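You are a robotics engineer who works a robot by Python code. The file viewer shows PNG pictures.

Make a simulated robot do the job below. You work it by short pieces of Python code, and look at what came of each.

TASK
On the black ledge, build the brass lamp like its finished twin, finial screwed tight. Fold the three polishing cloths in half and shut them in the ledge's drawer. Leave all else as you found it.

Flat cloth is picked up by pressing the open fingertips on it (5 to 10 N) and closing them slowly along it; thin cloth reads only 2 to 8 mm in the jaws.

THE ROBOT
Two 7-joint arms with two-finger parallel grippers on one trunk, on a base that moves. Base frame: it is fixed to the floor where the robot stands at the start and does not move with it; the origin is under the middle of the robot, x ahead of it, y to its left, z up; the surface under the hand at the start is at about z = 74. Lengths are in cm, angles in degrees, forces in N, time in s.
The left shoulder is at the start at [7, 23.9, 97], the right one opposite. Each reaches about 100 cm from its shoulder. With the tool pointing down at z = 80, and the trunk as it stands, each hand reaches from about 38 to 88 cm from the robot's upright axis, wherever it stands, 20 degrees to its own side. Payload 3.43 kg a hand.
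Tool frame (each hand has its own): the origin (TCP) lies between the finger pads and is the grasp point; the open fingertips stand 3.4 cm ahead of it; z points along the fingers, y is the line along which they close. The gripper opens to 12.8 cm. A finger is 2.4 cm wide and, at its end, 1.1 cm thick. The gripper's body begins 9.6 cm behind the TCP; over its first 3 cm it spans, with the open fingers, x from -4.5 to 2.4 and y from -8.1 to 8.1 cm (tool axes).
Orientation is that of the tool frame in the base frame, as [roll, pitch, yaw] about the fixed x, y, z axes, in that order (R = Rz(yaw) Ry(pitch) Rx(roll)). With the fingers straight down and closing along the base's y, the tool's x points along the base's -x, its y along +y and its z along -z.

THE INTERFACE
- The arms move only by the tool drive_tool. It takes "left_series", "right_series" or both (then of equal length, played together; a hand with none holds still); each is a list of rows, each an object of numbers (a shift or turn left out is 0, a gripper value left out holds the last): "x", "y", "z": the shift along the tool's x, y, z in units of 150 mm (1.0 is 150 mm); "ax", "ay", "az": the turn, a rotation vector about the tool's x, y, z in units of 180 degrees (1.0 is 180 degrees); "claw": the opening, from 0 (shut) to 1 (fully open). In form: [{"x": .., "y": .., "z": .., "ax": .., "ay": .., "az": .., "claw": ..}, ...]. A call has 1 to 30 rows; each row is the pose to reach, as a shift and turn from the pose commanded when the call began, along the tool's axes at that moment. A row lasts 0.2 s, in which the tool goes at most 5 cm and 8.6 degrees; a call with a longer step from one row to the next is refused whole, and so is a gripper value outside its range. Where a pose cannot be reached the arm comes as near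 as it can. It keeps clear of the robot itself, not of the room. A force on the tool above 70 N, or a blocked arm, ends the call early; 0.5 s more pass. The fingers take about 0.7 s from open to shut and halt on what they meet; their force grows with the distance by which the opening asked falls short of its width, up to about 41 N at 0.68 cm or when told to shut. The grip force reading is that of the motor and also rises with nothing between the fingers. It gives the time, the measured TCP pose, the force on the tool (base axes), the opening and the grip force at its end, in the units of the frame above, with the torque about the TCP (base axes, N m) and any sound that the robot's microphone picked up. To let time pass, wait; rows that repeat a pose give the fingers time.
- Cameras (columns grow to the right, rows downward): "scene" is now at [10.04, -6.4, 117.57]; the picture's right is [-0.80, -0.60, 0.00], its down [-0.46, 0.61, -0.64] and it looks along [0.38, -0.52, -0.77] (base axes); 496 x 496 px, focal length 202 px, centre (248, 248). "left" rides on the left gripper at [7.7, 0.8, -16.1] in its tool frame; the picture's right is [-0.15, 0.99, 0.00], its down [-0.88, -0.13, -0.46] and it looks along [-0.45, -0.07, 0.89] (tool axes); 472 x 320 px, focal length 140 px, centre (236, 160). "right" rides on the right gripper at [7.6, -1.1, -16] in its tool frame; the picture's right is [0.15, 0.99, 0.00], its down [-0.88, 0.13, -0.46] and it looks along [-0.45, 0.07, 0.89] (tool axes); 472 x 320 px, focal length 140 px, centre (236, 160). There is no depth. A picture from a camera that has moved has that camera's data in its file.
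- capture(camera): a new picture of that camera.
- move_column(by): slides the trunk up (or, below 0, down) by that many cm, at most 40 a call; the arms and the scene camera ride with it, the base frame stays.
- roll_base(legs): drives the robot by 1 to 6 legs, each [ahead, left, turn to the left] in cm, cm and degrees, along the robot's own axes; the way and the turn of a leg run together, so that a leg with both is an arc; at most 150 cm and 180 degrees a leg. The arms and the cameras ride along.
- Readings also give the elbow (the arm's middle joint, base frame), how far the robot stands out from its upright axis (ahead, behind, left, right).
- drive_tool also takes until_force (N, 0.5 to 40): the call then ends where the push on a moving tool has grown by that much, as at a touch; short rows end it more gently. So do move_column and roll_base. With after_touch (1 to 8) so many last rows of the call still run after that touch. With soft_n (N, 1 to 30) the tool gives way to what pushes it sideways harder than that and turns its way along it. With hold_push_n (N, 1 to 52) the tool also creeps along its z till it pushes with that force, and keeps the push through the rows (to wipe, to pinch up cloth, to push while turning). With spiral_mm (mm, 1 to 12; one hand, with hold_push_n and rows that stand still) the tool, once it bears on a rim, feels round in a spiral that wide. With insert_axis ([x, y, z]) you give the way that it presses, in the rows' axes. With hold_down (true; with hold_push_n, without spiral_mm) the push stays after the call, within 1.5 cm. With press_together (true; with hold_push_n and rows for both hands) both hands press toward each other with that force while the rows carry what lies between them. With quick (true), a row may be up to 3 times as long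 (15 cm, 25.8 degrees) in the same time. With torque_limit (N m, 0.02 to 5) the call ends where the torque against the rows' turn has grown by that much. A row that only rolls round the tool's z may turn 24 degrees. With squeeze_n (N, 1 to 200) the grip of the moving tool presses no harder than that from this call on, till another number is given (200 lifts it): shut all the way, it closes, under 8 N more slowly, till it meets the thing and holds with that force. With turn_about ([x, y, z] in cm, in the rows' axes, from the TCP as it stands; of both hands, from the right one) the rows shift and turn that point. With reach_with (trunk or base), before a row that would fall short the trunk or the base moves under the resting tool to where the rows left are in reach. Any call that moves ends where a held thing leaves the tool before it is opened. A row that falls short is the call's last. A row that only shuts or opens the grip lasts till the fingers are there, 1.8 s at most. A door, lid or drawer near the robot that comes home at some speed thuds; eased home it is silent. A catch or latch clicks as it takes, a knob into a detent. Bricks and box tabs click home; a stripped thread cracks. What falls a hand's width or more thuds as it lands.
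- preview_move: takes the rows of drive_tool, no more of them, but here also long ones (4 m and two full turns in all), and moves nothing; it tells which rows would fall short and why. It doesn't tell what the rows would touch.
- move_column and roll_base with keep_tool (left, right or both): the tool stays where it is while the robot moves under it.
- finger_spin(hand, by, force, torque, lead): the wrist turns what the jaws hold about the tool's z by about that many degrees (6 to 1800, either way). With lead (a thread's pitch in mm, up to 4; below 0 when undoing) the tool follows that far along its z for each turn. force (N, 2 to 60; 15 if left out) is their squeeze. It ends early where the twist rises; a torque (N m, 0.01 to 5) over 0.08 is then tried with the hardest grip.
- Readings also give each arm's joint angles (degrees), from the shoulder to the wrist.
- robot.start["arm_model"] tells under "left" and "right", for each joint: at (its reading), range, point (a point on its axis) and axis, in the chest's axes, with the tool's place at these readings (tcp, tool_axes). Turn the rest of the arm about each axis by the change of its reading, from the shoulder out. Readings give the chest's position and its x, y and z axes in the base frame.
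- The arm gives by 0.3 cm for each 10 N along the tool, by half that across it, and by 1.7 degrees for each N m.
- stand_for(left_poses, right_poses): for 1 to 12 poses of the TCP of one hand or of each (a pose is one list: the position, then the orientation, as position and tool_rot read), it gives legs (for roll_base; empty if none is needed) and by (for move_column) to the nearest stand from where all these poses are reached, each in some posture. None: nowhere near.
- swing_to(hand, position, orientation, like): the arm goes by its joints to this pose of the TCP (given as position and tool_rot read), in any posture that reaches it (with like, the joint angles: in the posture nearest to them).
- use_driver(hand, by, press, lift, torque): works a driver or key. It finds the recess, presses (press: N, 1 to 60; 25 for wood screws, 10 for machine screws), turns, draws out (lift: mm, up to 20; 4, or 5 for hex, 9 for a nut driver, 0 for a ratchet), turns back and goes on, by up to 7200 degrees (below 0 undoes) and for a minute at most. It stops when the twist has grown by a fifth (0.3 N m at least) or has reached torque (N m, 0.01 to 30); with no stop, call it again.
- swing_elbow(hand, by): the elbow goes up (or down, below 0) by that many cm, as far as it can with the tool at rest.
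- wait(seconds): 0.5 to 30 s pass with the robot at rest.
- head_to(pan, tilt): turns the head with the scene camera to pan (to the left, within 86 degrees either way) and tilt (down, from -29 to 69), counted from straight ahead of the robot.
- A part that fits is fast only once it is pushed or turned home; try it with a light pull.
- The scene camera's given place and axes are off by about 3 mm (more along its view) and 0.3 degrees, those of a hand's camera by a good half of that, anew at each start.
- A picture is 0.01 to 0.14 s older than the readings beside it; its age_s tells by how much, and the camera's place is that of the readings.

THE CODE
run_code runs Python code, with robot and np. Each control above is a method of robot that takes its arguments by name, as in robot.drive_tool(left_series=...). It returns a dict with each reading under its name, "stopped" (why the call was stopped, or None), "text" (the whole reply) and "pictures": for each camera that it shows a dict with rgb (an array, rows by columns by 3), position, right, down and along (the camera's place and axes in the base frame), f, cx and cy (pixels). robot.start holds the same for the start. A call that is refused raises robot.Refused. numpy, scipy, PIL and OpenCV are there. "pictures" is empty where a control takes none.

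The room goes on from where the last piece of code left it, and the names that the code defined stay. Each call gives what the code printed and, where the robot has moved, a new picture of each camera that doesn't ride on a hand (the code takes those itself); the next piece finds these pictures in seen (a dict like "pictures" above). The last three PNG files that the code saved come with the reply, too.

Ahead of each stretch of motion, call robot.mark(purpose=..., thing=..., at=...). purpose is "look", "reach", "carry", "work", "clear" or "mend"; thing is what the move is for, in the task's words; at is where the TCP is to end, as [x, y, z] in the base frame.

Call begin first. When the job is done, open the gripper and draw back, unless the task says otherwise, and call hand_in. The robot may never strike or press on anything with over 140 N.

Request:
begin()

```text
The code runs in /workdir/runs/start0.
time: 0.0
left_position: [62.59, -2.01, 84.88]
left_tool_rot: [179.9, -0.1, 180.0]
left_contact_force: [0.0, 0.0, 0.0]
left_wrist_torque: [0.0, 0.0, 0.0]
left_width: 12.79
left_grip_force: 0.0
left_joint angles: [85.1, 7.1, -63.0, 82.6, 80.9, -115.3, 72.2]
left_elbow: [49.8, 26.4, 94.8]
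right_position: [34.75, -39.03, 83.04]
right_tool_rot: [179.9, 0.0, 180.0]
right_contact_force: [0.0, 0.0, 0.0]
right_wrist_torque: [0.0, 0.0, 0.0]
right_width: 12.79
right_grip_force: 0.1
right_joint angles: [53.1, 74.5, -25.0, 141.3, -72.6, 115.1, -114.8]
right_elbow: [19.0, -64.9, 91.7]
trunk travel left (down, up): [-45.0, 49.0]
robot x, y, heading: [-0.31, -0.39, -0.0]
stands out: [68.0, 30.0, 34.0, 73.0]
chest position: [0.35, -0.18, 96.95]
chest axes: [[1.0, 0.0, -0.0036], [0.0, 1.0, 0.0018], [0.0036, -0.0018, 1.0]]
head pan, tilt: [-53.3, 49.9]
at 0 s; pictures: scene
```

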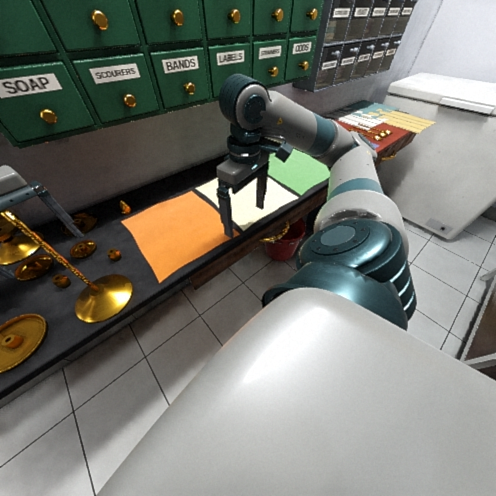

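```python
from PIL import Image
import json
print(robot.start.keys())
print(robot.start['arm_model'])
def save(p,name,scale=2):
    im=Image.fromarray(p['rgb']); im=im.resize((int(im.width*scale),int(im.height*scale)),Image.LANCZOS); im.save(name)
P={}
for c in ['scene','left','right']:
    r=robot.capture(camera=c)
    p=r['pictures'][c]; P[c]=p
    print(c,{k:v for k,v in p.items() if k!='rgb'})
    save(p,c+'.png',2.5)
print(r['text'])
```

```text
dict_keys(['stopped', 'text', 'time', 'left_position', 'left_tool_rot', 'left_contact_force', 'left_wrist_torque', 'left_width', 'left_grip_force', 'left_joint angles', 'left_elbow', 'right_position', 'right_tool_rot', 'right_contact_force', 'right_wrist_torque', 'right_width', 'right_grip_force', 'right_joint angles', 'right_elbow', 'trunk travel left (down, up)', 'robot x, y, heading', 'stands out', 'chest position', 'chest axes', 'head pan, tilt', 'pictures', 'arm_model'])
{'left': {'at': [85.11, 7.1, -63.03, 82.57, 80.91, -115.3, 72.23], 'range': [[-66.0, 170.0], [-23.0, 147.0], [-147.0, 147.0], [2.0, 144.0], [-164.0, 164.0], [-115.0, 115.0], [-172.0, 172.0]], 'point': [[6.65, 16.51, 0.03], [6.65, 24.12, 0.02], [19.36, 25.71, -1.03], [49.5, 26.52, -2.01], [55.58, 18.03, 2.17], [61.84, -1.66, 12.02], [61.87, -1.67, 6.52]], 'axis': [[0.0, -1.0, 0.0018], [0.0816, 0.0018, 0.9967], [-0.989, -0.1234, 0.0812], [-0.0169, -0.4516, -0.892], [-0.2734, 0.8603, -0.4304], [-0.9524, -0.305, -0.0047], [-0.0055, 0.0017, 1.0]], 'slides': [False, False, False, False, False, False, False], 'tcp': [61.97, -1.7, -11.58], 'tool_axes': [[-1.0, 0.0003, -0.0055], [0.0003, 1.0, -0.0017], [0.0055, -0.0017, -1.0]]}, 'right': {'at': [53.07, 74.54, -25.04, 141.26, -72.63, 115.08, -114.78], 'range': [[-66.0, 170.0], [-23.0, 147.0], [-147.0, 147.0], [2.0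, 144.0], [-164.0, 164.0], [-115.0, 115.0], [-172.0, 172.0]], 'point': [[6.65, -16.15, 0.09], [6.65, -23.77, 0.1], [9.39, -36.16, -1.92], [18.64, -64.7, -5.08], [25.35, -57.51, 0.4], [33.97, -38.67, 10.12], [34.01, -38.68, 4.62]], 'axis': [[0.0, -1.0, 0.0018], [-0.5979, -0.0015, -0.8015], [0.2137, -0.9641, -0.1577], [-0.4468, -0.24, 0.8618], [0.3769, 0.8232, 0.4246], [-0.9078, 0.4194, -0.0075], [0.0071, -0.0024, -1.0]], 'slides': [False, False, False, False, False, False, False], 'tcp': [34.14, -38.73, -13.48], 'tool_axes': [[-1.0, 0.0004, -0.0071], [0.0004, 1.0, -0.0024], [0.0071, -0.0024, -1.0]]}}
scene {'position': array([ 10.04,  -6.4 , 117.57]), 'right': array([-0.8022, -0.597 ,  0.0018]), 'down': array([-0.4587,  0.6145, -0.6419]), 'along': array([ 0.3821, -0.5158, -0.7668]), 'f': 202.0, 'cx': 248.0, 'cy': 248.0, 'age_s': 0.105}
left {'position': array([ 54.82,  -1.24, 100.95]), 'right': array([1.476e-01, 9.891e-01, 7.000e-04]), 'down': array([ 0.8814, -0.1319,  0.4536]), 'along': array([ 0.4487, -0.0664, -0.8912]), 'f': 139.5, 'cx': 236.0, 'cy': 160.0, 'age_s': 0.112}
right {'position': array([ 27.04, -40.13,  99.1 ]), 'right': array([-0.1455,  0.9894,  0.0019]), 'down': array([0.8807, 0.1287, 0.4559]), 'along': array([ 0.4507,  0.068 , -0.89  ]), 'f': 139.5, 'cx': 236.0, 'cy': 160.0, 'age_s': 0.101}
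taken
at 0 s; pictures: scene.png, left.png, right.png
```

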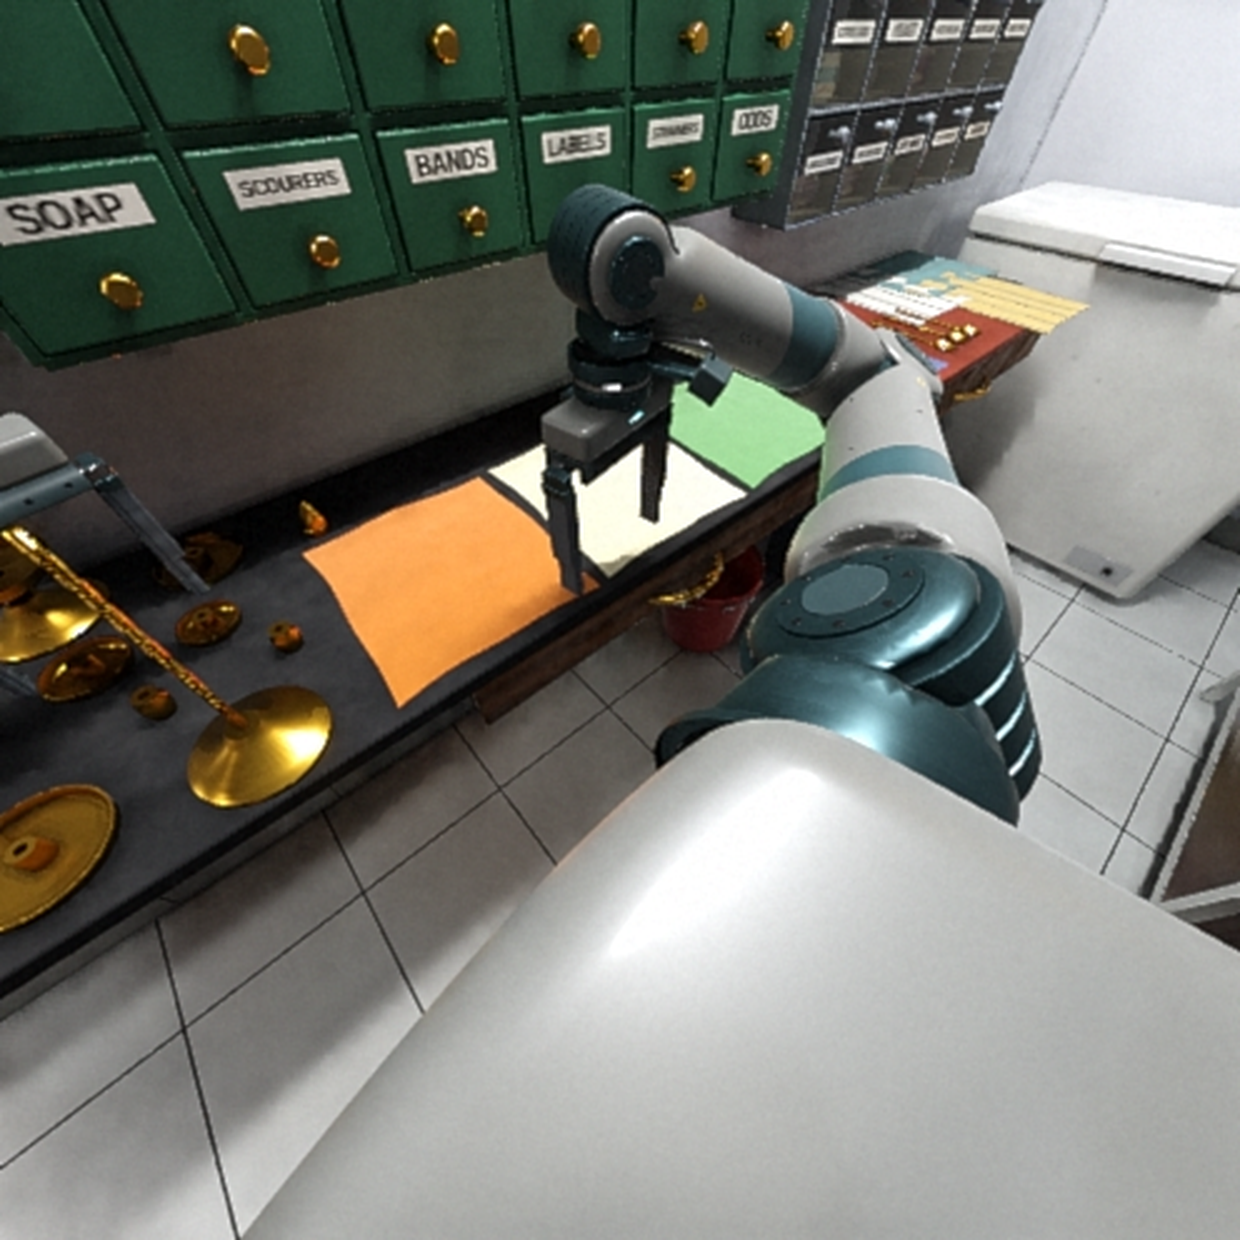

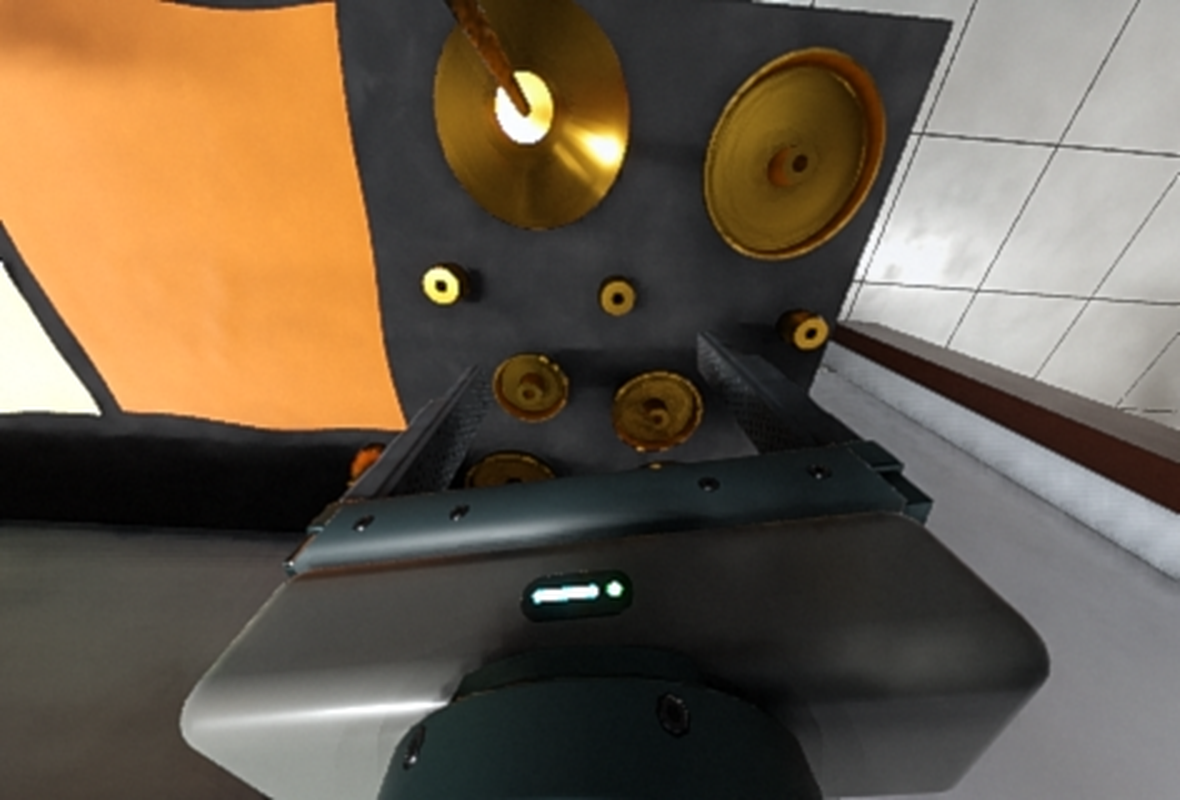

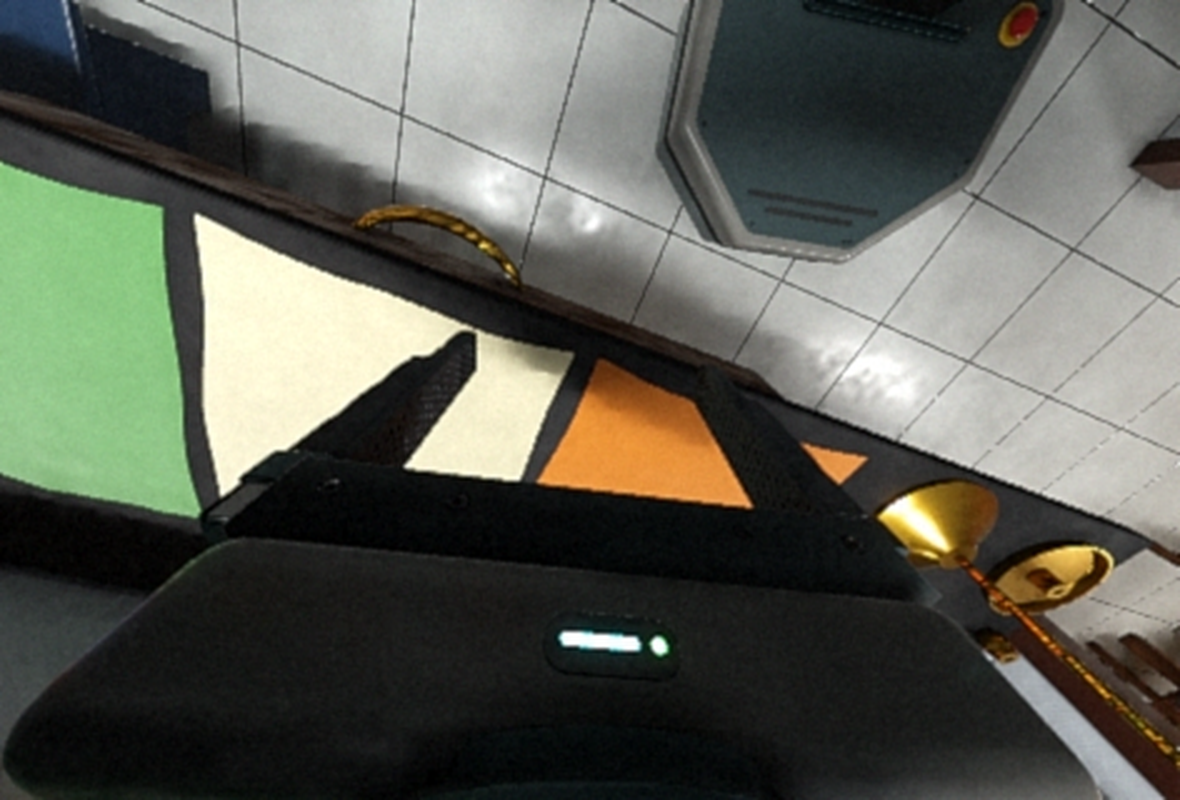

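```python
P0=dict(P)
robot.mark(purpose="look",thing="brass lamp and its twin",at=[62.6,-2,84.9])
r=robot.head_to(pan=-5,tilt=35)
print(r['text'])
p=robot.capture(camera='scene')['pictures']['scene']; S1=p
print({k:v for k,v in p.items() if k!='rgb'})
save(p,'s.png',2.5)
```

```text
time: 1.6
left_position: [62.63, -2.02, 84.88]
left_tool_rot: [179.8, -0.2, 180.0]
left_contact_force: [-0.4, 0.4, -0.3]
left_wrist_torque: [-0.07, -0.07, -0.01]
left_width: 12.79
left_grip_force: 0.1
left_joint angles: [85.1, 7.0, -63.1, 82.4, 80.9, -115.3, 72.1]
left_elbow: [49.8, 26.3, 94.8]
right_position: [34.78, -39.04, 83.03]
right_tool_rot: [179.9, -0.1, 180.0]
right_contact_force: [0.0, 0.3, 0.3]
right_wrist_torque: [-0.06, -0.01, 0.0]
right_width: 12.79
right_grip_force: 0.1
right_joint angles: [53.0, 74.5, -25.0, 141.2, -72.7, 115.1, -114.9]
right_elbow: [19.0, -64.9, 91.7]
trunk travel left (down, up): [-45.0, 49.0]
robot x, y, heading: [-0.31, -0.39, -0.0]
stands out: [68.0, 30.0, 34.0, 73.0]
chest position: [0.35, -0.17, 96.95]
chest axes: [[1.0, 0.0, -0.0037], [0.0, 1.0, 0.0018], [0.0037, -0.0018, 1.0]]
head pan, tilt: [-5.0, 35.1]
{'position': array([ 14.21,  -0.99, 119.71]), 'right': array([-0.0877, -0.9961, -0.0015]), 'down': array([-0.5753,  0.0519, -0.8163]), 'along': array([ 0.8132, -0.0708, -0.5777]), 'f': 202.0, 'cx': 248.0, 'cy': 248.0, 'age_s': 0.125}
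at 2 s; pictures: scene, s.png
```

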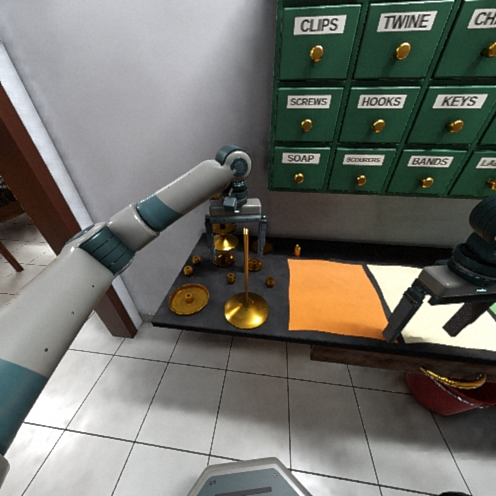

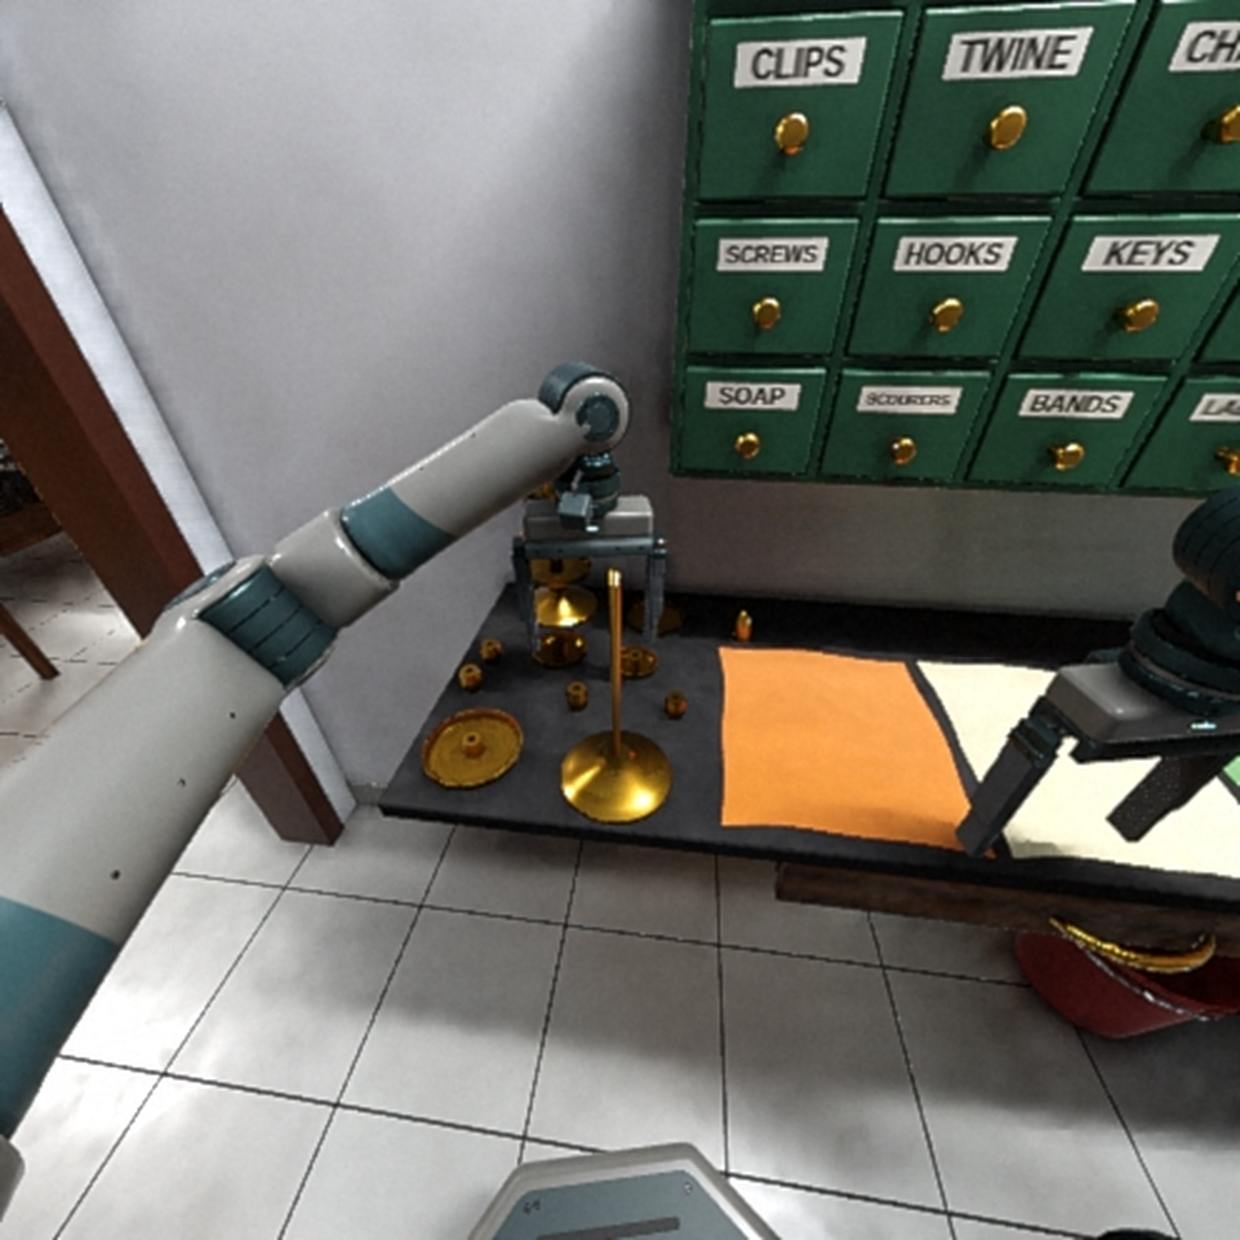

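```python
from scipy.spatial.transform import Rotation as Rot
import cv2
from PIL import ImageDraw
def ray(p,u,v):
    d=p['along']+p['right']*(u-p['cx'])/p['f']+p['down']*(v-p['cy'])/p['f']
    return d/np.linalg.norm(d)
def onz(p,u,v,z):
    d=ray(p,u,v); t=(z-p['position'][2])/d[2]; return p['position']+t*d
def proj(p,X):
    d=np.array(X,float)-p['position']; z=d@p['along']
    return np.array([p['cx']+p['f']*(d@p['right'])/z,p['cy']+p['f']*(d@p['down'])/z])
def tri(obs):
    A=np.zeros((3,3));b=np.zeros(3)
    for p,u,v in obs:
        d=ray(p,u,v);M=np.eye(3)-np.outer(d,d);A+=M;b+=M@p['position']
    X=np.linalg.solve(A,b)
    return X,[np.round(proj(p,X)-[u,v],2) for p,u,v in obs]
def crop(p,box,name,scale=8,grid=10,gamma=1.0,marks=None):
    x0,y0,x1,y1=box
    a=p['rgb'][y0:y1,x0:x1].astype(float)/255
    a=(a**gamma*255).astype(np.uint8)
    im=Image.fromarray(a).resize(((x1-x0)*scale,(y1-y0)*scale),Image.BICUBIC)
    d=ImageDraw.Draw(im)
    if grid:
        for x in range((x0//grid+1)*grid,x1,grid):
            X=(x-x0)*scale; d.line([(X,0),(X,8)],fill=(0,255,255)); d.text((X+2,8),str(x),fill=(0,255,255))
        for y in range((y0//grid+1)*grid,y1,grid):
            Y=(y-y0)*scale; d.line([(0,Y),(8,Y)],fill=(0,255,255)); d.text((10,Y-4),str(y),fill=(0,255,255))
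    if marks is not None:
        for (u,v) in marks:
            X=(u-x0)*scale;Y=(v-y0)*scale
            d.ellipse([X-1.5,Y-1.5,X+1.5,Y+1.5],fill=(255,0,255))
    im.save(name)
crop(S1,(155,185,315,340),'a.png',8,gamma=0.7)
crop(P0['left'],(150,0,380,210),'b.png',6,gamma=0.7)
crop(P0['scene'],(0,160,150,380),'c.png',6,gamma=0.7)
a=robot.capture(camera='scene')['pictures']['scene']
print(np.abs(a['rgb'].astype(float)-S1['rgb']).mean())
```

```text
1.6237968262226847
at 2 s; pictures: a.png, b.png, c.png
```

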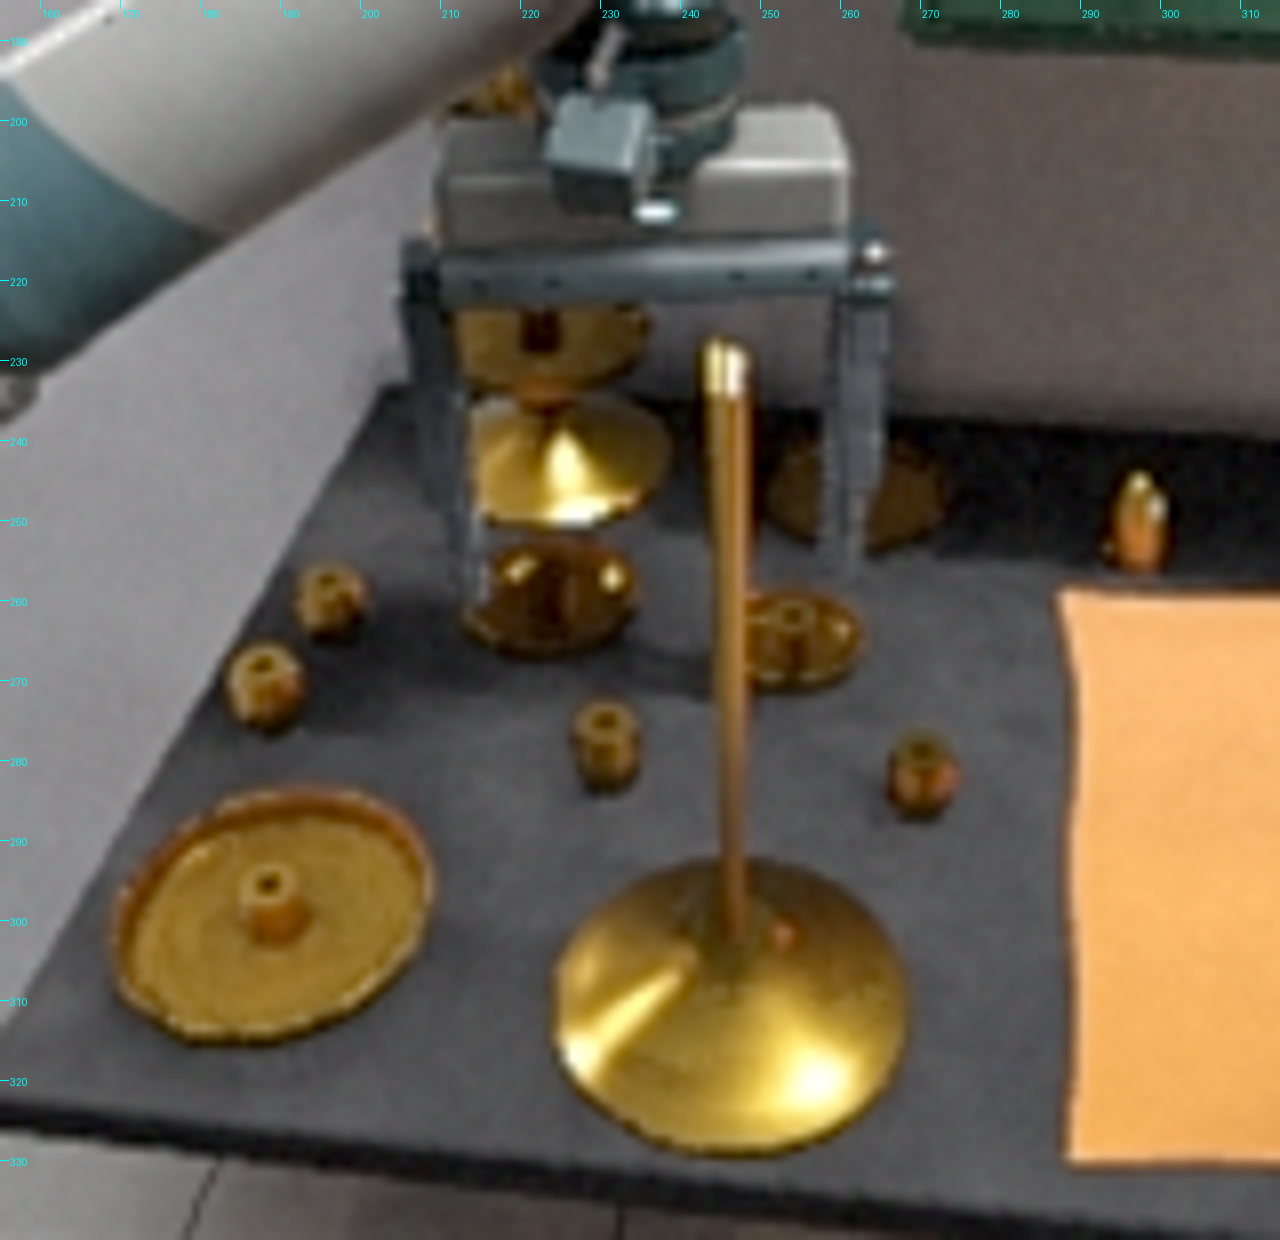

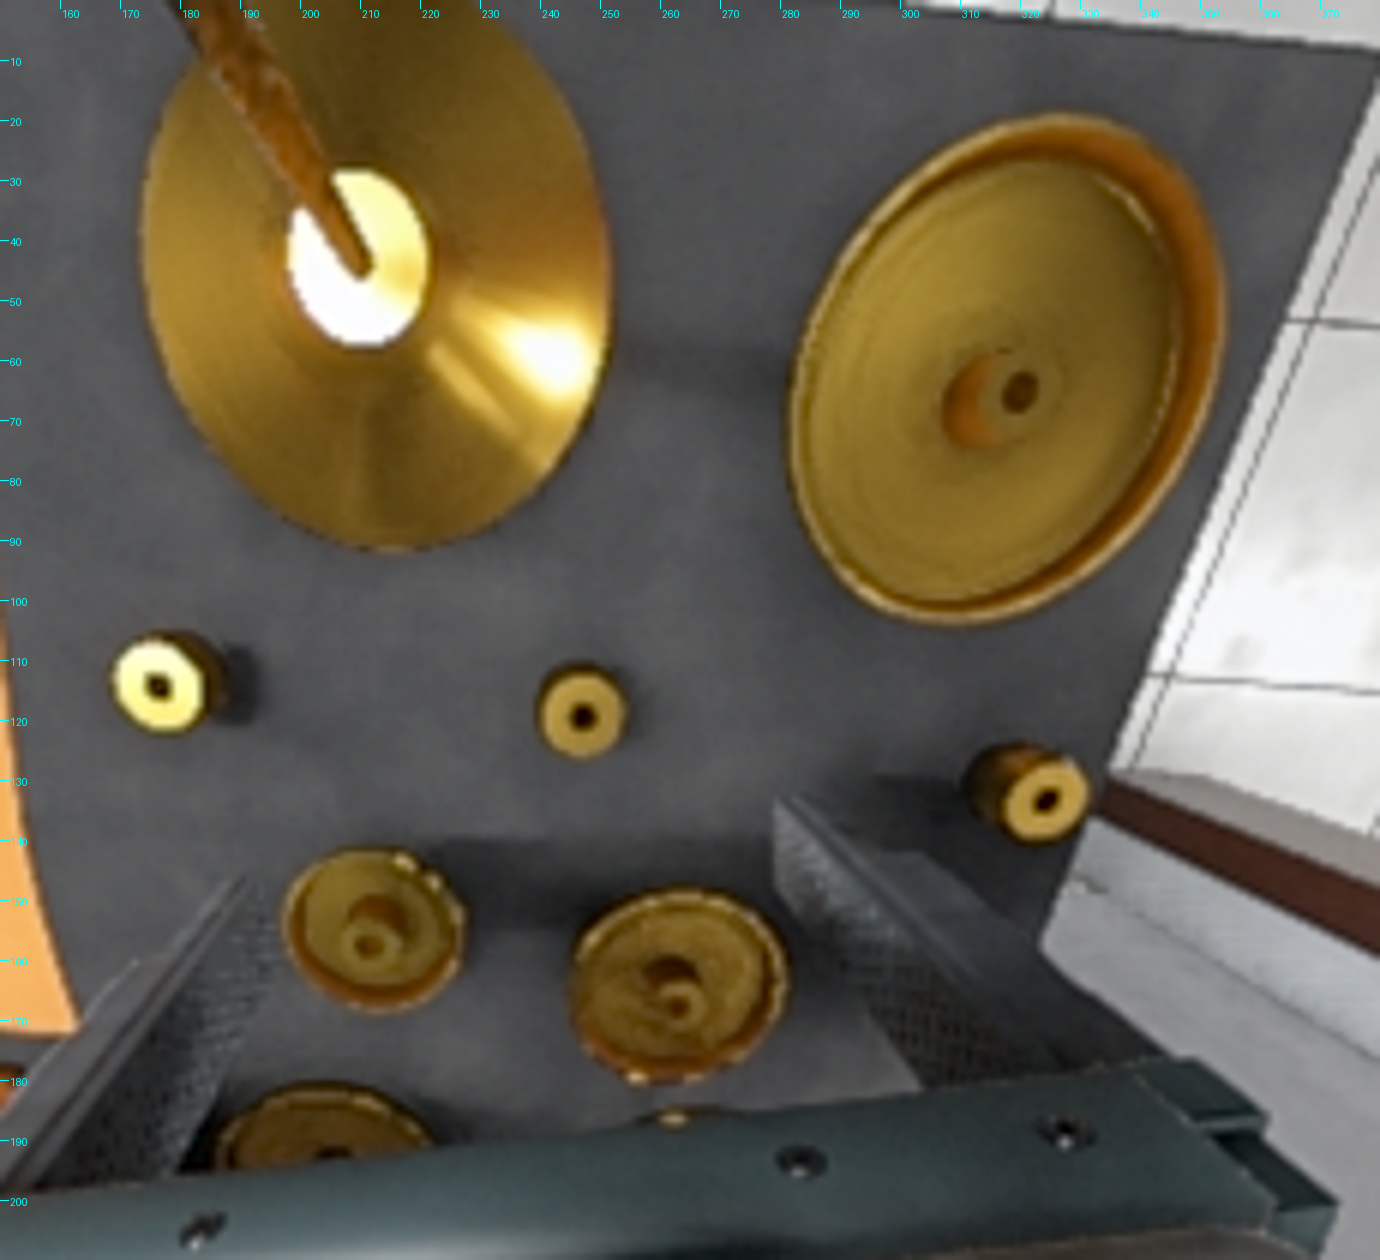

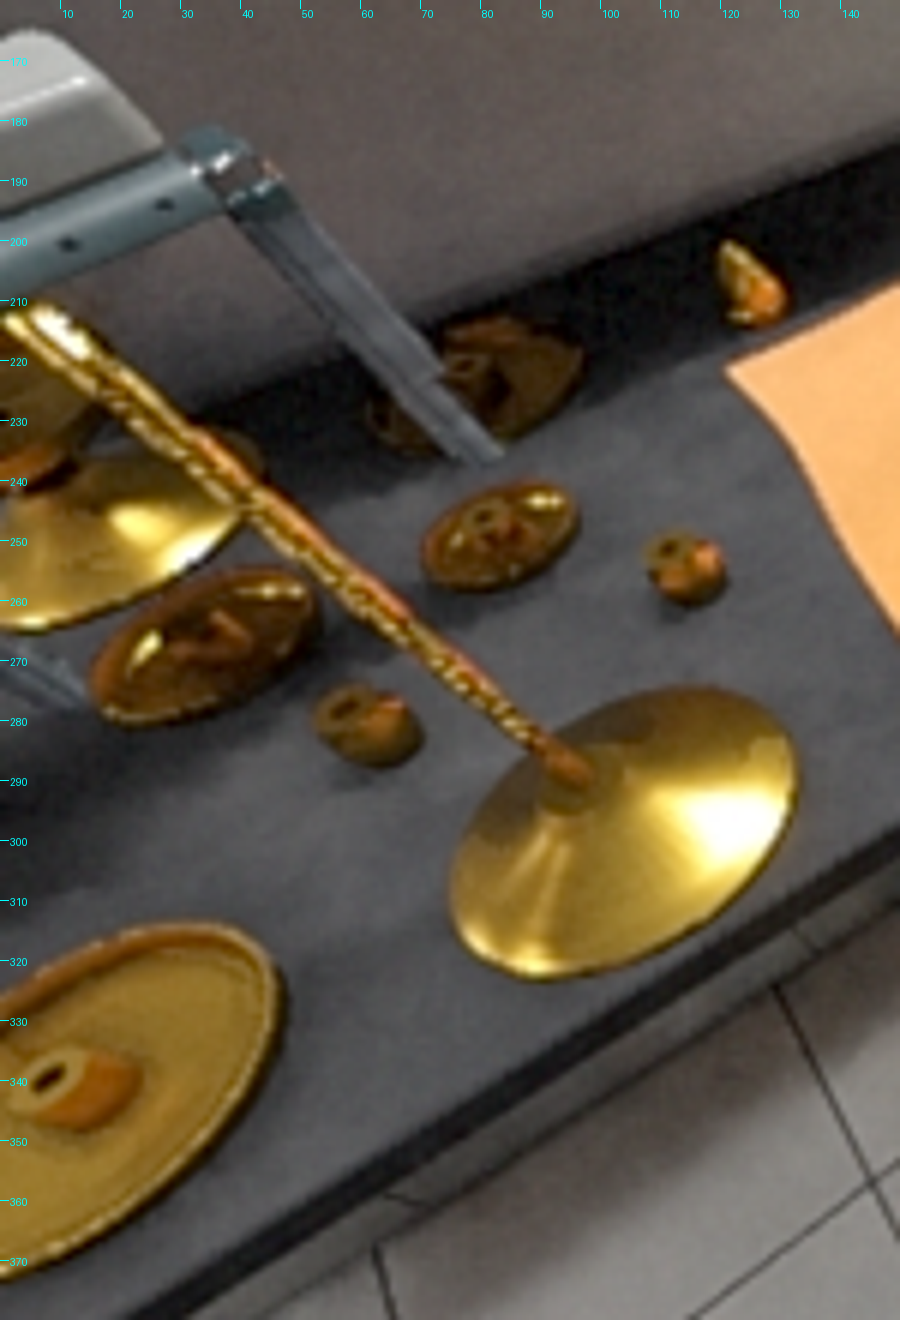

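```python
L0=P0['left'];S0=P0['scene'];R0=P0['right']
np.set_printoptions(precision=2,suppress=True,linewidth=150)
for n,obs in dict(
 big=[(S1,188.6,295.4),(L0,319.9,65.2),(S0,8,339.6)],
 A=[(S1,270.2,278.3),(L0,176.3,114.3),(S0,112,251.3)],
 B=[(S1,230.5,275),(L0,247,119.3),(S0,57.5,278)],
 C=[(S1,187.7,267.8),(L0,324.3,133.3)],
 small=[(S1,254,262),(L0,211.3,157.3),(S0,80.8,246)],
 mid=[(S1,223.5,257),(L0,262.8,167.5)],
 rodtop=[(S1,245.7,229),(S0,3,212)],
 rodbase=[(S1,246.7,302),(L0,210,44),(S0,95.5,289)],
 ocorner=[(S1,287,259),(L0,163.5,172),(S0,120.8,221.3)],
 ocorner2=[(S1,288.5,330.3),(L0,134,1.2),(S0,159.5,283),(R0,347.5,182.5)],
 fin=[(S1,297.3,244),(S0,121,200)],
 ).items():
    print(n,*tri(obs))
print('ledge corner',onz(S1,152,322,74),onz(L0,381,8,74),onz(S1,202.5,233.5,74),onz(S1,315,339,74),onz(S1,315,240,74),onz(S1,495,352,74))
print('twin base',onz(S1,225,251,74.3),onz(S1,239,242,74.3))
print('D',onz(S1,195.5,258,76.5),'dish3',onz(S1,262,244,76),'fin',onz(S1,297.5,254.5,74))
# cabinet
print(tri([(S1,268,188),(S0,19,146)]))
print(tri([(S1,298.5,178.3),(S0,48.5,116)]))
```

```text
big [53.62 11.82 76.5 ] [array([1.24, 0.35]), array([ 3.19, -0.1 ]), array([ 0.63, -0.01])]
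A [ 57.07 -11.45  77.62] [array([0.47, 0.57]), array([-1.  ,  0.72]), array([-1.22,  0.51])]
B [59.44  0.08 77.81] [array([1.  , 0.32]), array([ 1.19, -0.01]), array([-0.76,  0.05])]
C [64.01 13.37 77.51] [array([1.44, 0.9 ]), array([3.32, 0.83])]
small [65.53 -7.61 77.35] [array([0.53, 0.27]), array([-0.46,  0.44]), array([-1.05,  0.54])]
mid [69.14  2.27 77.39] [array([1.03, 0.14]), array([1.79, 0.04])]
rodtop [49.15 -3.64 99.66] [array([ 0.33, -0.44]), array([0.06, 0.83])]
rodbase [49.15 -3.74 77.97] [array([ 0.31, -1.  ]), array([ 0.35, -0.3 ]), array([0.66, 0.91])]
ocorner [ 68.72 -19.69  75.1 ] [array([0.35, 0.55]), array([-1.67,  1.54]), array([-0.9 ,  1.15])]
ocorner2 [ 42.03 -13.43  74.3 ] [array([0.2 , 0.62]), array([-1.51, -2.43]), array([-0.26,  1.17]), array([-1.39,  1.77])]
fin [ 76.03 -25.31  76.62] [array([ 0.27, -0.34]), array([0.01, 0.51])]
ledge corner [47.82 21.01 74.  ] [47.85 20.27 74.  ] [91.24 12.21 74.  ] [ 39.58 -19.25  74.  ] [ 81.78 -34.76  74.  ] [ 32.94 -58.69  74.  ]
twin base [76.95  2.35 74.3 ] [82.66 -3.28 74.3 ]
D [70.7  12.35 76.5 ] dish3 [ 77.91 -11.95  76.  ] fin [ 72.69 -24.68  74.  ]
(array([ 78.06, -13.08,  97.73]), [array([-0.02,  0.09]), array([-0.  , -0.12])])
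(array([ 66.84, -18.99, 104.04]), [array([ 0.2 , -0.32]), array([0.12, 0.56])])
at 2 s; pictures: none, as the robot has not moved
```

```python
from scipy.optimize import least_squares
AM=robot.start['arm_model']
ST={'r':r}
def fk(hand,q,pts=False):
    m=AM[hand]; R=np.eye(3); t=np.zeros(3); out=[]
    for i in range(7):
        a=np.array(m['axis'][i]);a=a/np.linalg.norm(a);p=np.array(m['point'][i])
        out.append(R@p+t)
        Ri=Rot.from_rotvec(a*np.radians(q[i]-m['at'][i])).as_matrix()
        t=R@(p-Ri@p)+t; R=R@Ri
    P=R@np.array(m['tcp'])+t; Rt=R@np.array(m['tool_axes']).T
    return (P,Rt,out) if pts else (P,Rt)
def chest(r=None):
    r=r or ST['r']; return np.array(r['chest position']),np.array(r['chest axes']).T
def fkb(hand,q,ch=None):
    c,C=ch or chest(); P,Rt,o=fk(hand,q,True); return c+C@P,C@Rt,[c+C@x for x in o]
def ik(hand,P,Rt,q0,ch=None,w=0.002):
    c,C=ch or chest(); Pc=C.T@(np.array(P)-c); Rc=C.T@Rt
    rg=np.array(AM[hand]['range']); q0=np.clip(np.array(q0,float),rg[:,0]+.01,rg[:,1]-.01)
    def f(q):
        p,R=fk(hand,q); return np.r_[p-Pc,Rot.from_matrix(R@Rc.T).as_rotvec()*30,w*(q-q0)]
    s=least_squares(f,q0,bounds=(rg[:,0],rg[:,1])); return s.x,np.linalg.norm(s.fun[:6])
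def Rtool(yaw,tilt,top=True):
    # fingers point toward heading yaw, tilted from straight down by tilt; top: camera on the upper/far side
    y=np.radians(yaw);t=np.radians(tilt);h=np.array([np.cos(y),np.sin(y),0]);Z=np.array([0,0,1.])
    z=h*np.sin(t)-Z*np.cos(t); x=h*np.cos(t)+Z*np.sin(t)
    if not top: x=-x
    return np.c_[x,np.cross(z,x),z]
def eul(R): return Rot.from_matrix(R).as_euler('xyz',degrees=True)
def pose(hand,r=None):
    r=r or ST['r']; return np.array(r[hand+'_position']),Rot.from_euler('xyz',r[hand+'_tool_rot'],degrees=True).as_matrix()
print(fkb('left',r['left_joint angles'])[:2])
rng=np.random.default_rng(0)
for P_ in [(49.2,-3.7,103),(49.2,-3.7,81)]:
  for yaw in [-30,-60,-90]:
    for top in [True,False]:
        sols=[]
        for q0 in [[60,20,-40,90,60,-60,0],[60,20,-40,90,-100,60,0],[60,20,-40,90,60,-60,-120],[60,20,-40,90,60,-60,120]]:
            q,e=ik('left',P_,Rtool(yaw,45,top),q0)
            if e<0.1 and not any(np.abs(q-s).max()<40 for s in sols): sols.append(q); print(P_,yaw,top,q.round(0),fkb('left',q)[2][3].round(0))
```

```text
(array([62.29, -1.9 , 85.07]), array([[-1.,  0.,  0.],
       [ 0.,  1.,  0.],
       [-0.,  0., -1.]]))
(49.2, -3.7, 103) -30 True [ 106.   18.  -64.  127.   77.  -97. -103.] [ 47.  35. 110.]
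(49.2, -3.7, 103) -30 True [  95.   12.  -51.  127. -109.  112.   73.] [ 49.  30. 103.]
(49.2, -3.7, 103) -30 False [  93.   10.  -49.  127.   70. -115.   72.] [ 49.  29. 101.]
(49.2, -3.7, 103) -30 False [ 107.   19.  -65.  127. -103.   96. -102.] [ 46.  35. 111.]
(49.2, -3.7, 103) -60 True [ 90.  21. -47. 123. -96.  92.  40.] [48. 37. 99.]
(49.2, -3.7, 103) -60 True [  90.   21.  -47.  123.   84.  -92. -140.] [48. 37. 99.]
(49.2, -3.7, 103) -60 False [ 89.  19. -45. 123.  83. -94.  40.] [48. 36. 98.]
(49.2, -3.7, 103) -90 True [ 85.  21. -43. 111. -79.  89.   3.] [48. 37. 96.]
(49.2, -3.7, 103) -90 True [109.  33. -78. 111. 120. -60. 172.] [ 42.  45. 110.]
(49.2, -3.7, 103) -90 False [ 84.  19. -40. 111. 100. -91.   4.] [48. 36. 95.]
(49.2, -3.7, 103) -90 False [109.  33. -78. 111. -60.  60. 172.] [ 42.  45. 110.]
(49.2, -3.7, 81) -30 True [ 96.  20. -94. 139.  47. -85. -87.] [ 48.  35. 101.]
(49.2, -3.7, 81) -30 True [  60.   11.  -58.  139. -144.  115.   60.] [45. 30. 77.]
(49.2, -3.7, 81) -30 False [  60.   11.  -58.  139.   36. -115.   60.] [45. 30. 77.]
(49.2, -3.7, 81) -30 False [  96.   20.  -95.  139. -133.   85.  -86.] [ 48.  35. 101.]
(49.2, -3.7, 81) -60 True [  59.   23.  -52.  135. -123.   90.   32.] [43. 38. 78.]
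(49.2, -3.7, 81) -60 True [  67.   27.  -62.  135.   58.  -81. -143.] [44. 41. 83.]
(49.2, -3.7, 81) -60 False [ 58.  22. -51. 135.  57. -91.  31.] [43. 38. 77.]
(49.2, -3.7, 81) -90 True [ 52.  18. -38. 122.  79. -93. 172.] [41. 35. 74.]
(49.2, -3.7, 81) -90 True [ 62.  27. -52. 122. -96.  78.  -6.] [43. 41. 80.]
(49.2, -3.7, 81) -90 False [ 60.  26. -50. 122.  83. -80.  -6.] [42. 40. 79.]
(49.2, -3.7, 81) -90 False [ 102.   35. -104.  122.  -79.   34.  172.] [ 43.  46. 104.]
at 2 s; pictures: none, as the robot has not moved
```

```python
from scipy.interpolate import CubicSpline, PchipInterpolator
from scipy.spatial.transform import Slerp
def rows_for(hand,poses,claws=None,ref=None):
    P0_,R0_=ref or pose(hand); rows=[]
    for i,(P,R) in enumerate(poses):
        d=R0_.T@(np.array(P)-P0_)/15; rv=Rot.from_matrix(R0_.T@R).as_rotvec()/np.pi
        row=dict(x=float(d[0]),y=float(d[1]),z=float(d[2]),ax=float(rv[0]),ay=float(rv[1]),az=float(rv[2]))
        if claws is not None:
            c=claws[i] if hasattr(claws,'__len__') else claws
            if c is not None: row['claw']=float(np.clip(c/12.8,0,1))
        rows.append(row)
    return rows
def steps(hand,poses):
    P,R=pose(hand);o=[]
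    for p,q in poses:
        o.append((np.linalg.norm(p-P),np.degrees(Rot.from_matrix(R.T@q).magnitude())));P,R=p,q
    return np.array(o).max(0)
def show(r,hands=('left','right')):
    ST['r']=r
    print('t',r['time'],'stopped:',r['stopped'])
    for h in hands:
        print(h,'pos',r[h+'_position'],'rot',r[h+'_tool_rot'],'F',r[h+'_contact_force'],'T',r[h+'_wrist_torque'],'w',r[h+'_width'],'g',r[h+'_grip_force'],'q',r[h+'_joint angles'],'elb',r[h+'_elbow'])
    known=('time','left_','right_','trunk travel','robot x','stands out','chest','head pan')
    for l in r['text'].split('\n'):
        if not l.startswith(known): print('  >',l)
    print('base',r['robot x, y, heading'],'chest',r['chest position'])
Pl,Rl=pose('left')
N=29
s=np.linspace(0,1,N+1)[1:]
pp=PchipInterpolator([0,0.3,0.65,1],[Pl,[61,6,92],[56,13,93],[51,14,90]])(s)
yawE=-35
poses=[]
for si,p_ in zip(s,pp):
    spin=180+(yawE-180)*si
    ax=np.array([np.sin(np.radians(yawE)),-np.cos(np.radians(yawE)),0])
    R=Rot.from_rotvec(ax*np.radians(45*min(1,si*1.3))).as_matrix()@Rtool(spin,0)
    poses.append((p_,R))
print(np.abs(poses[-1][1]-Rtool(yawE,45)).max(),steps('left',poses))
rows=rows_for('left',poses,[12.8-(12.8-5)*x for x in s])
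print(robot.preview_move(left_series=rows)['text'])
q=r['left_joint angles']
for p_,R in poses[::3]:
    q,e=ik('left',p_,R,q); print(q.round(0),round(e,2),fkb('left',q)[2][3].round(0))
```

```text
1.1102230246251565e-16 [1.53 7.76]
left hand would fall short: row 25, 26, 27, 28, 29 (row 25: joint 3, 7 at its end (1 is at the shoulder); short by 0.2 cm and 48.0 degrees; another posture of the arm reaches the last pose; with reach_with the robot looks for a place from which the rows are in reach)
[  86.    9.  -63.   84.   81. -114.   65.] 0.0 [50. 28. 95.]
[  87.   14.  -60.   92.   82. -113.   44.] 0.0 [49. 32. 96.]
[  88.   20.  -58.   99.   82. -110.   23.] 0.0 [48. 36. 97.]
[  87.   25.  -57.  107.   82. -107.    2.] 0.0 [47. 40. 97.]
[  86.   31.  -55.  114.   81. -103.  -19.] 0.0 [45. 44. 96.]
[ 84.  37. -54. 122.  79. -98. -40.] 0.0 [43. 48. 95.]
[ 83.  42. -53. 129.  77. -93. -60.] 0.0 [41. 51. 95.]
[ 81.  46. -53. 135.  73. -87. -79.] 0.0 [39. 53. 94.]
[ 82.  48. -55. 139.  72. -85. -99.] 0.0 [37. 54. 95.]
[  82.   50.  -58.  142.   71.  -84. -119.] 0.0 [37. 55. 95.]
at 2 s; pictures: scene
```

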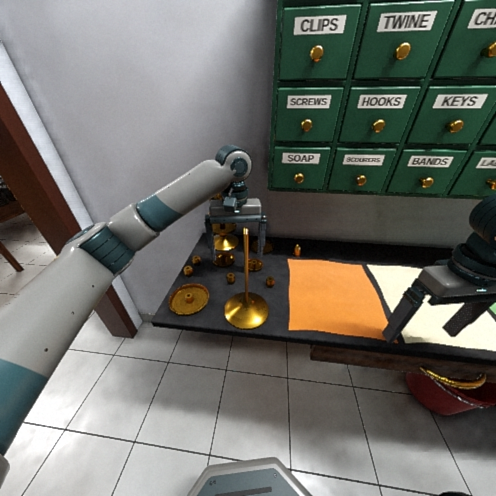

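```python
def rows_for(hand,poses,claws=None,ref=None):
    P0_,R0_=ref or pose(hand); rows=[]; prev=np.zeros(3)
    for i,(P,R) in enumerate(poses):
        d=R0_.T@(np.array(P)-P0_)/15; rv=Rot.from_matrix(R0_.T@R).as_rotvec()/np.pi
        n=np.linalg.norm(rv)
        if n>0.5:
            alt=rv/n*(n-2)
            if np.linalg.norm(alt-prev)<np.linalg.norm(rv-prev): rv=alt
        prev=rv
        row=dict(x=float(d[0]),y=float(d[1]),z=float(d[2]),ax=float(rv[0]),ay=float(rv[1]),az=float(rv[2]))
        if claws is not None:
            c=claws[i] if hasattr(claws,'__len__') else claws
            if c is not None: row['claw']=float(np.clip(c/12.8,0,1))
        rows.append(row)
    return rows
N=30
s=np.linspace(0,1,N+1)[1:]
pp=PchipInterpolator([0,0.3,0.65,1],[Pl,[61,6,92],[58,13,93],[55,16,90]])(s)
yawE=-45
poses=[]
for si,p_ in zip(s,pp):
    spin=180+(yawE-180)*si
    ax=np.array([np.sin(np.radians(yawE)),-np.cos(np.radians(yawE)),0])
    R=Rot.from_rotvec(ax*np.radians(45*min(1,si*1.3))).as_matrix()@Rtool(spin,0)
    poses.append((p_,R))
print(steps('left',poses))
rows=rows_for('left',poses,[12.8-(12.8-6)*x for x in s])
print(rows[-1])
print(robot.preview_move(left_series=rows)['text'])
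```

```text
[1.49 7.82]
{'x': 0.5098550433783261, 'y': 1.2025112848998163, 'z': -0.3353601712044508, 'ax': -0.46752265616720456, 'ay': -0.19365256628155877, 'az': 1.1208664069393315, 'claw': 0.46875}
every row is in reach
at 2 s; pictures: scene
```

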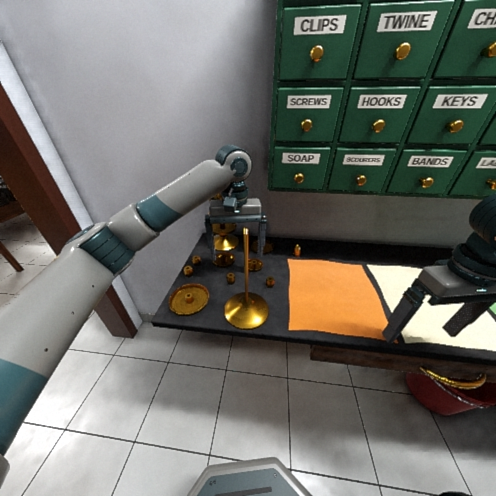

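```python
robot.mark(purpose="reach",thing="brass lamp's parts",at=[55,16,90])
r=robot.drive_tool(left_series=rows); show(r)
def cap(c,n=4):
    ps=[robot.capture(camera=c)['pictures'][c] for _ in range(n)]
    p=dict(ps[-1]); p['rgb']=np.round(np.mean([x['rgb'].astype(float) for x in ps[(1 if n>1 else 0):]],0)).astype(np.uint8); return p
S2=cap('scene',8); L1=cap('left',8)
crop(S2,(180,165,310,300),'a.png',9,gamma=0.7)
save(L1,'b.png',3)
```

```text
t 9.1 stopped: None
left pos [54.84, 16.13, 90.06] rot [-179.9, -45.1, -45.0] F [3.3, -2.2, -4.4] T [-0.01, -0.03, 0.0] w 6.06 g 0.0 q [83.0, 56.9, -62.1, 133.4, 78.6, -70.0, -147.0] elb [32.8, 58.2, 95.5]
right pos [34.77, -38.98, 83.06] rot [179.9, -0.1, 180.0] F [-0.1, -0.5, 0.4] T [0.09, -0.02, 0.0] w 12.79 g 0.1 q [53.3, 75.0, -25.9, 141.1, -73.0, 114.4, -115.3] elb [18.7, -65.0, 92.0]
  > left joints allow a turn about the tool's z of: [20.0, -320.0]
base [-0.31, -0.39, -0.0] chest [0.27, -0.04, 97.03]
at 9 s; pictures: scene, a.png, b.png
```

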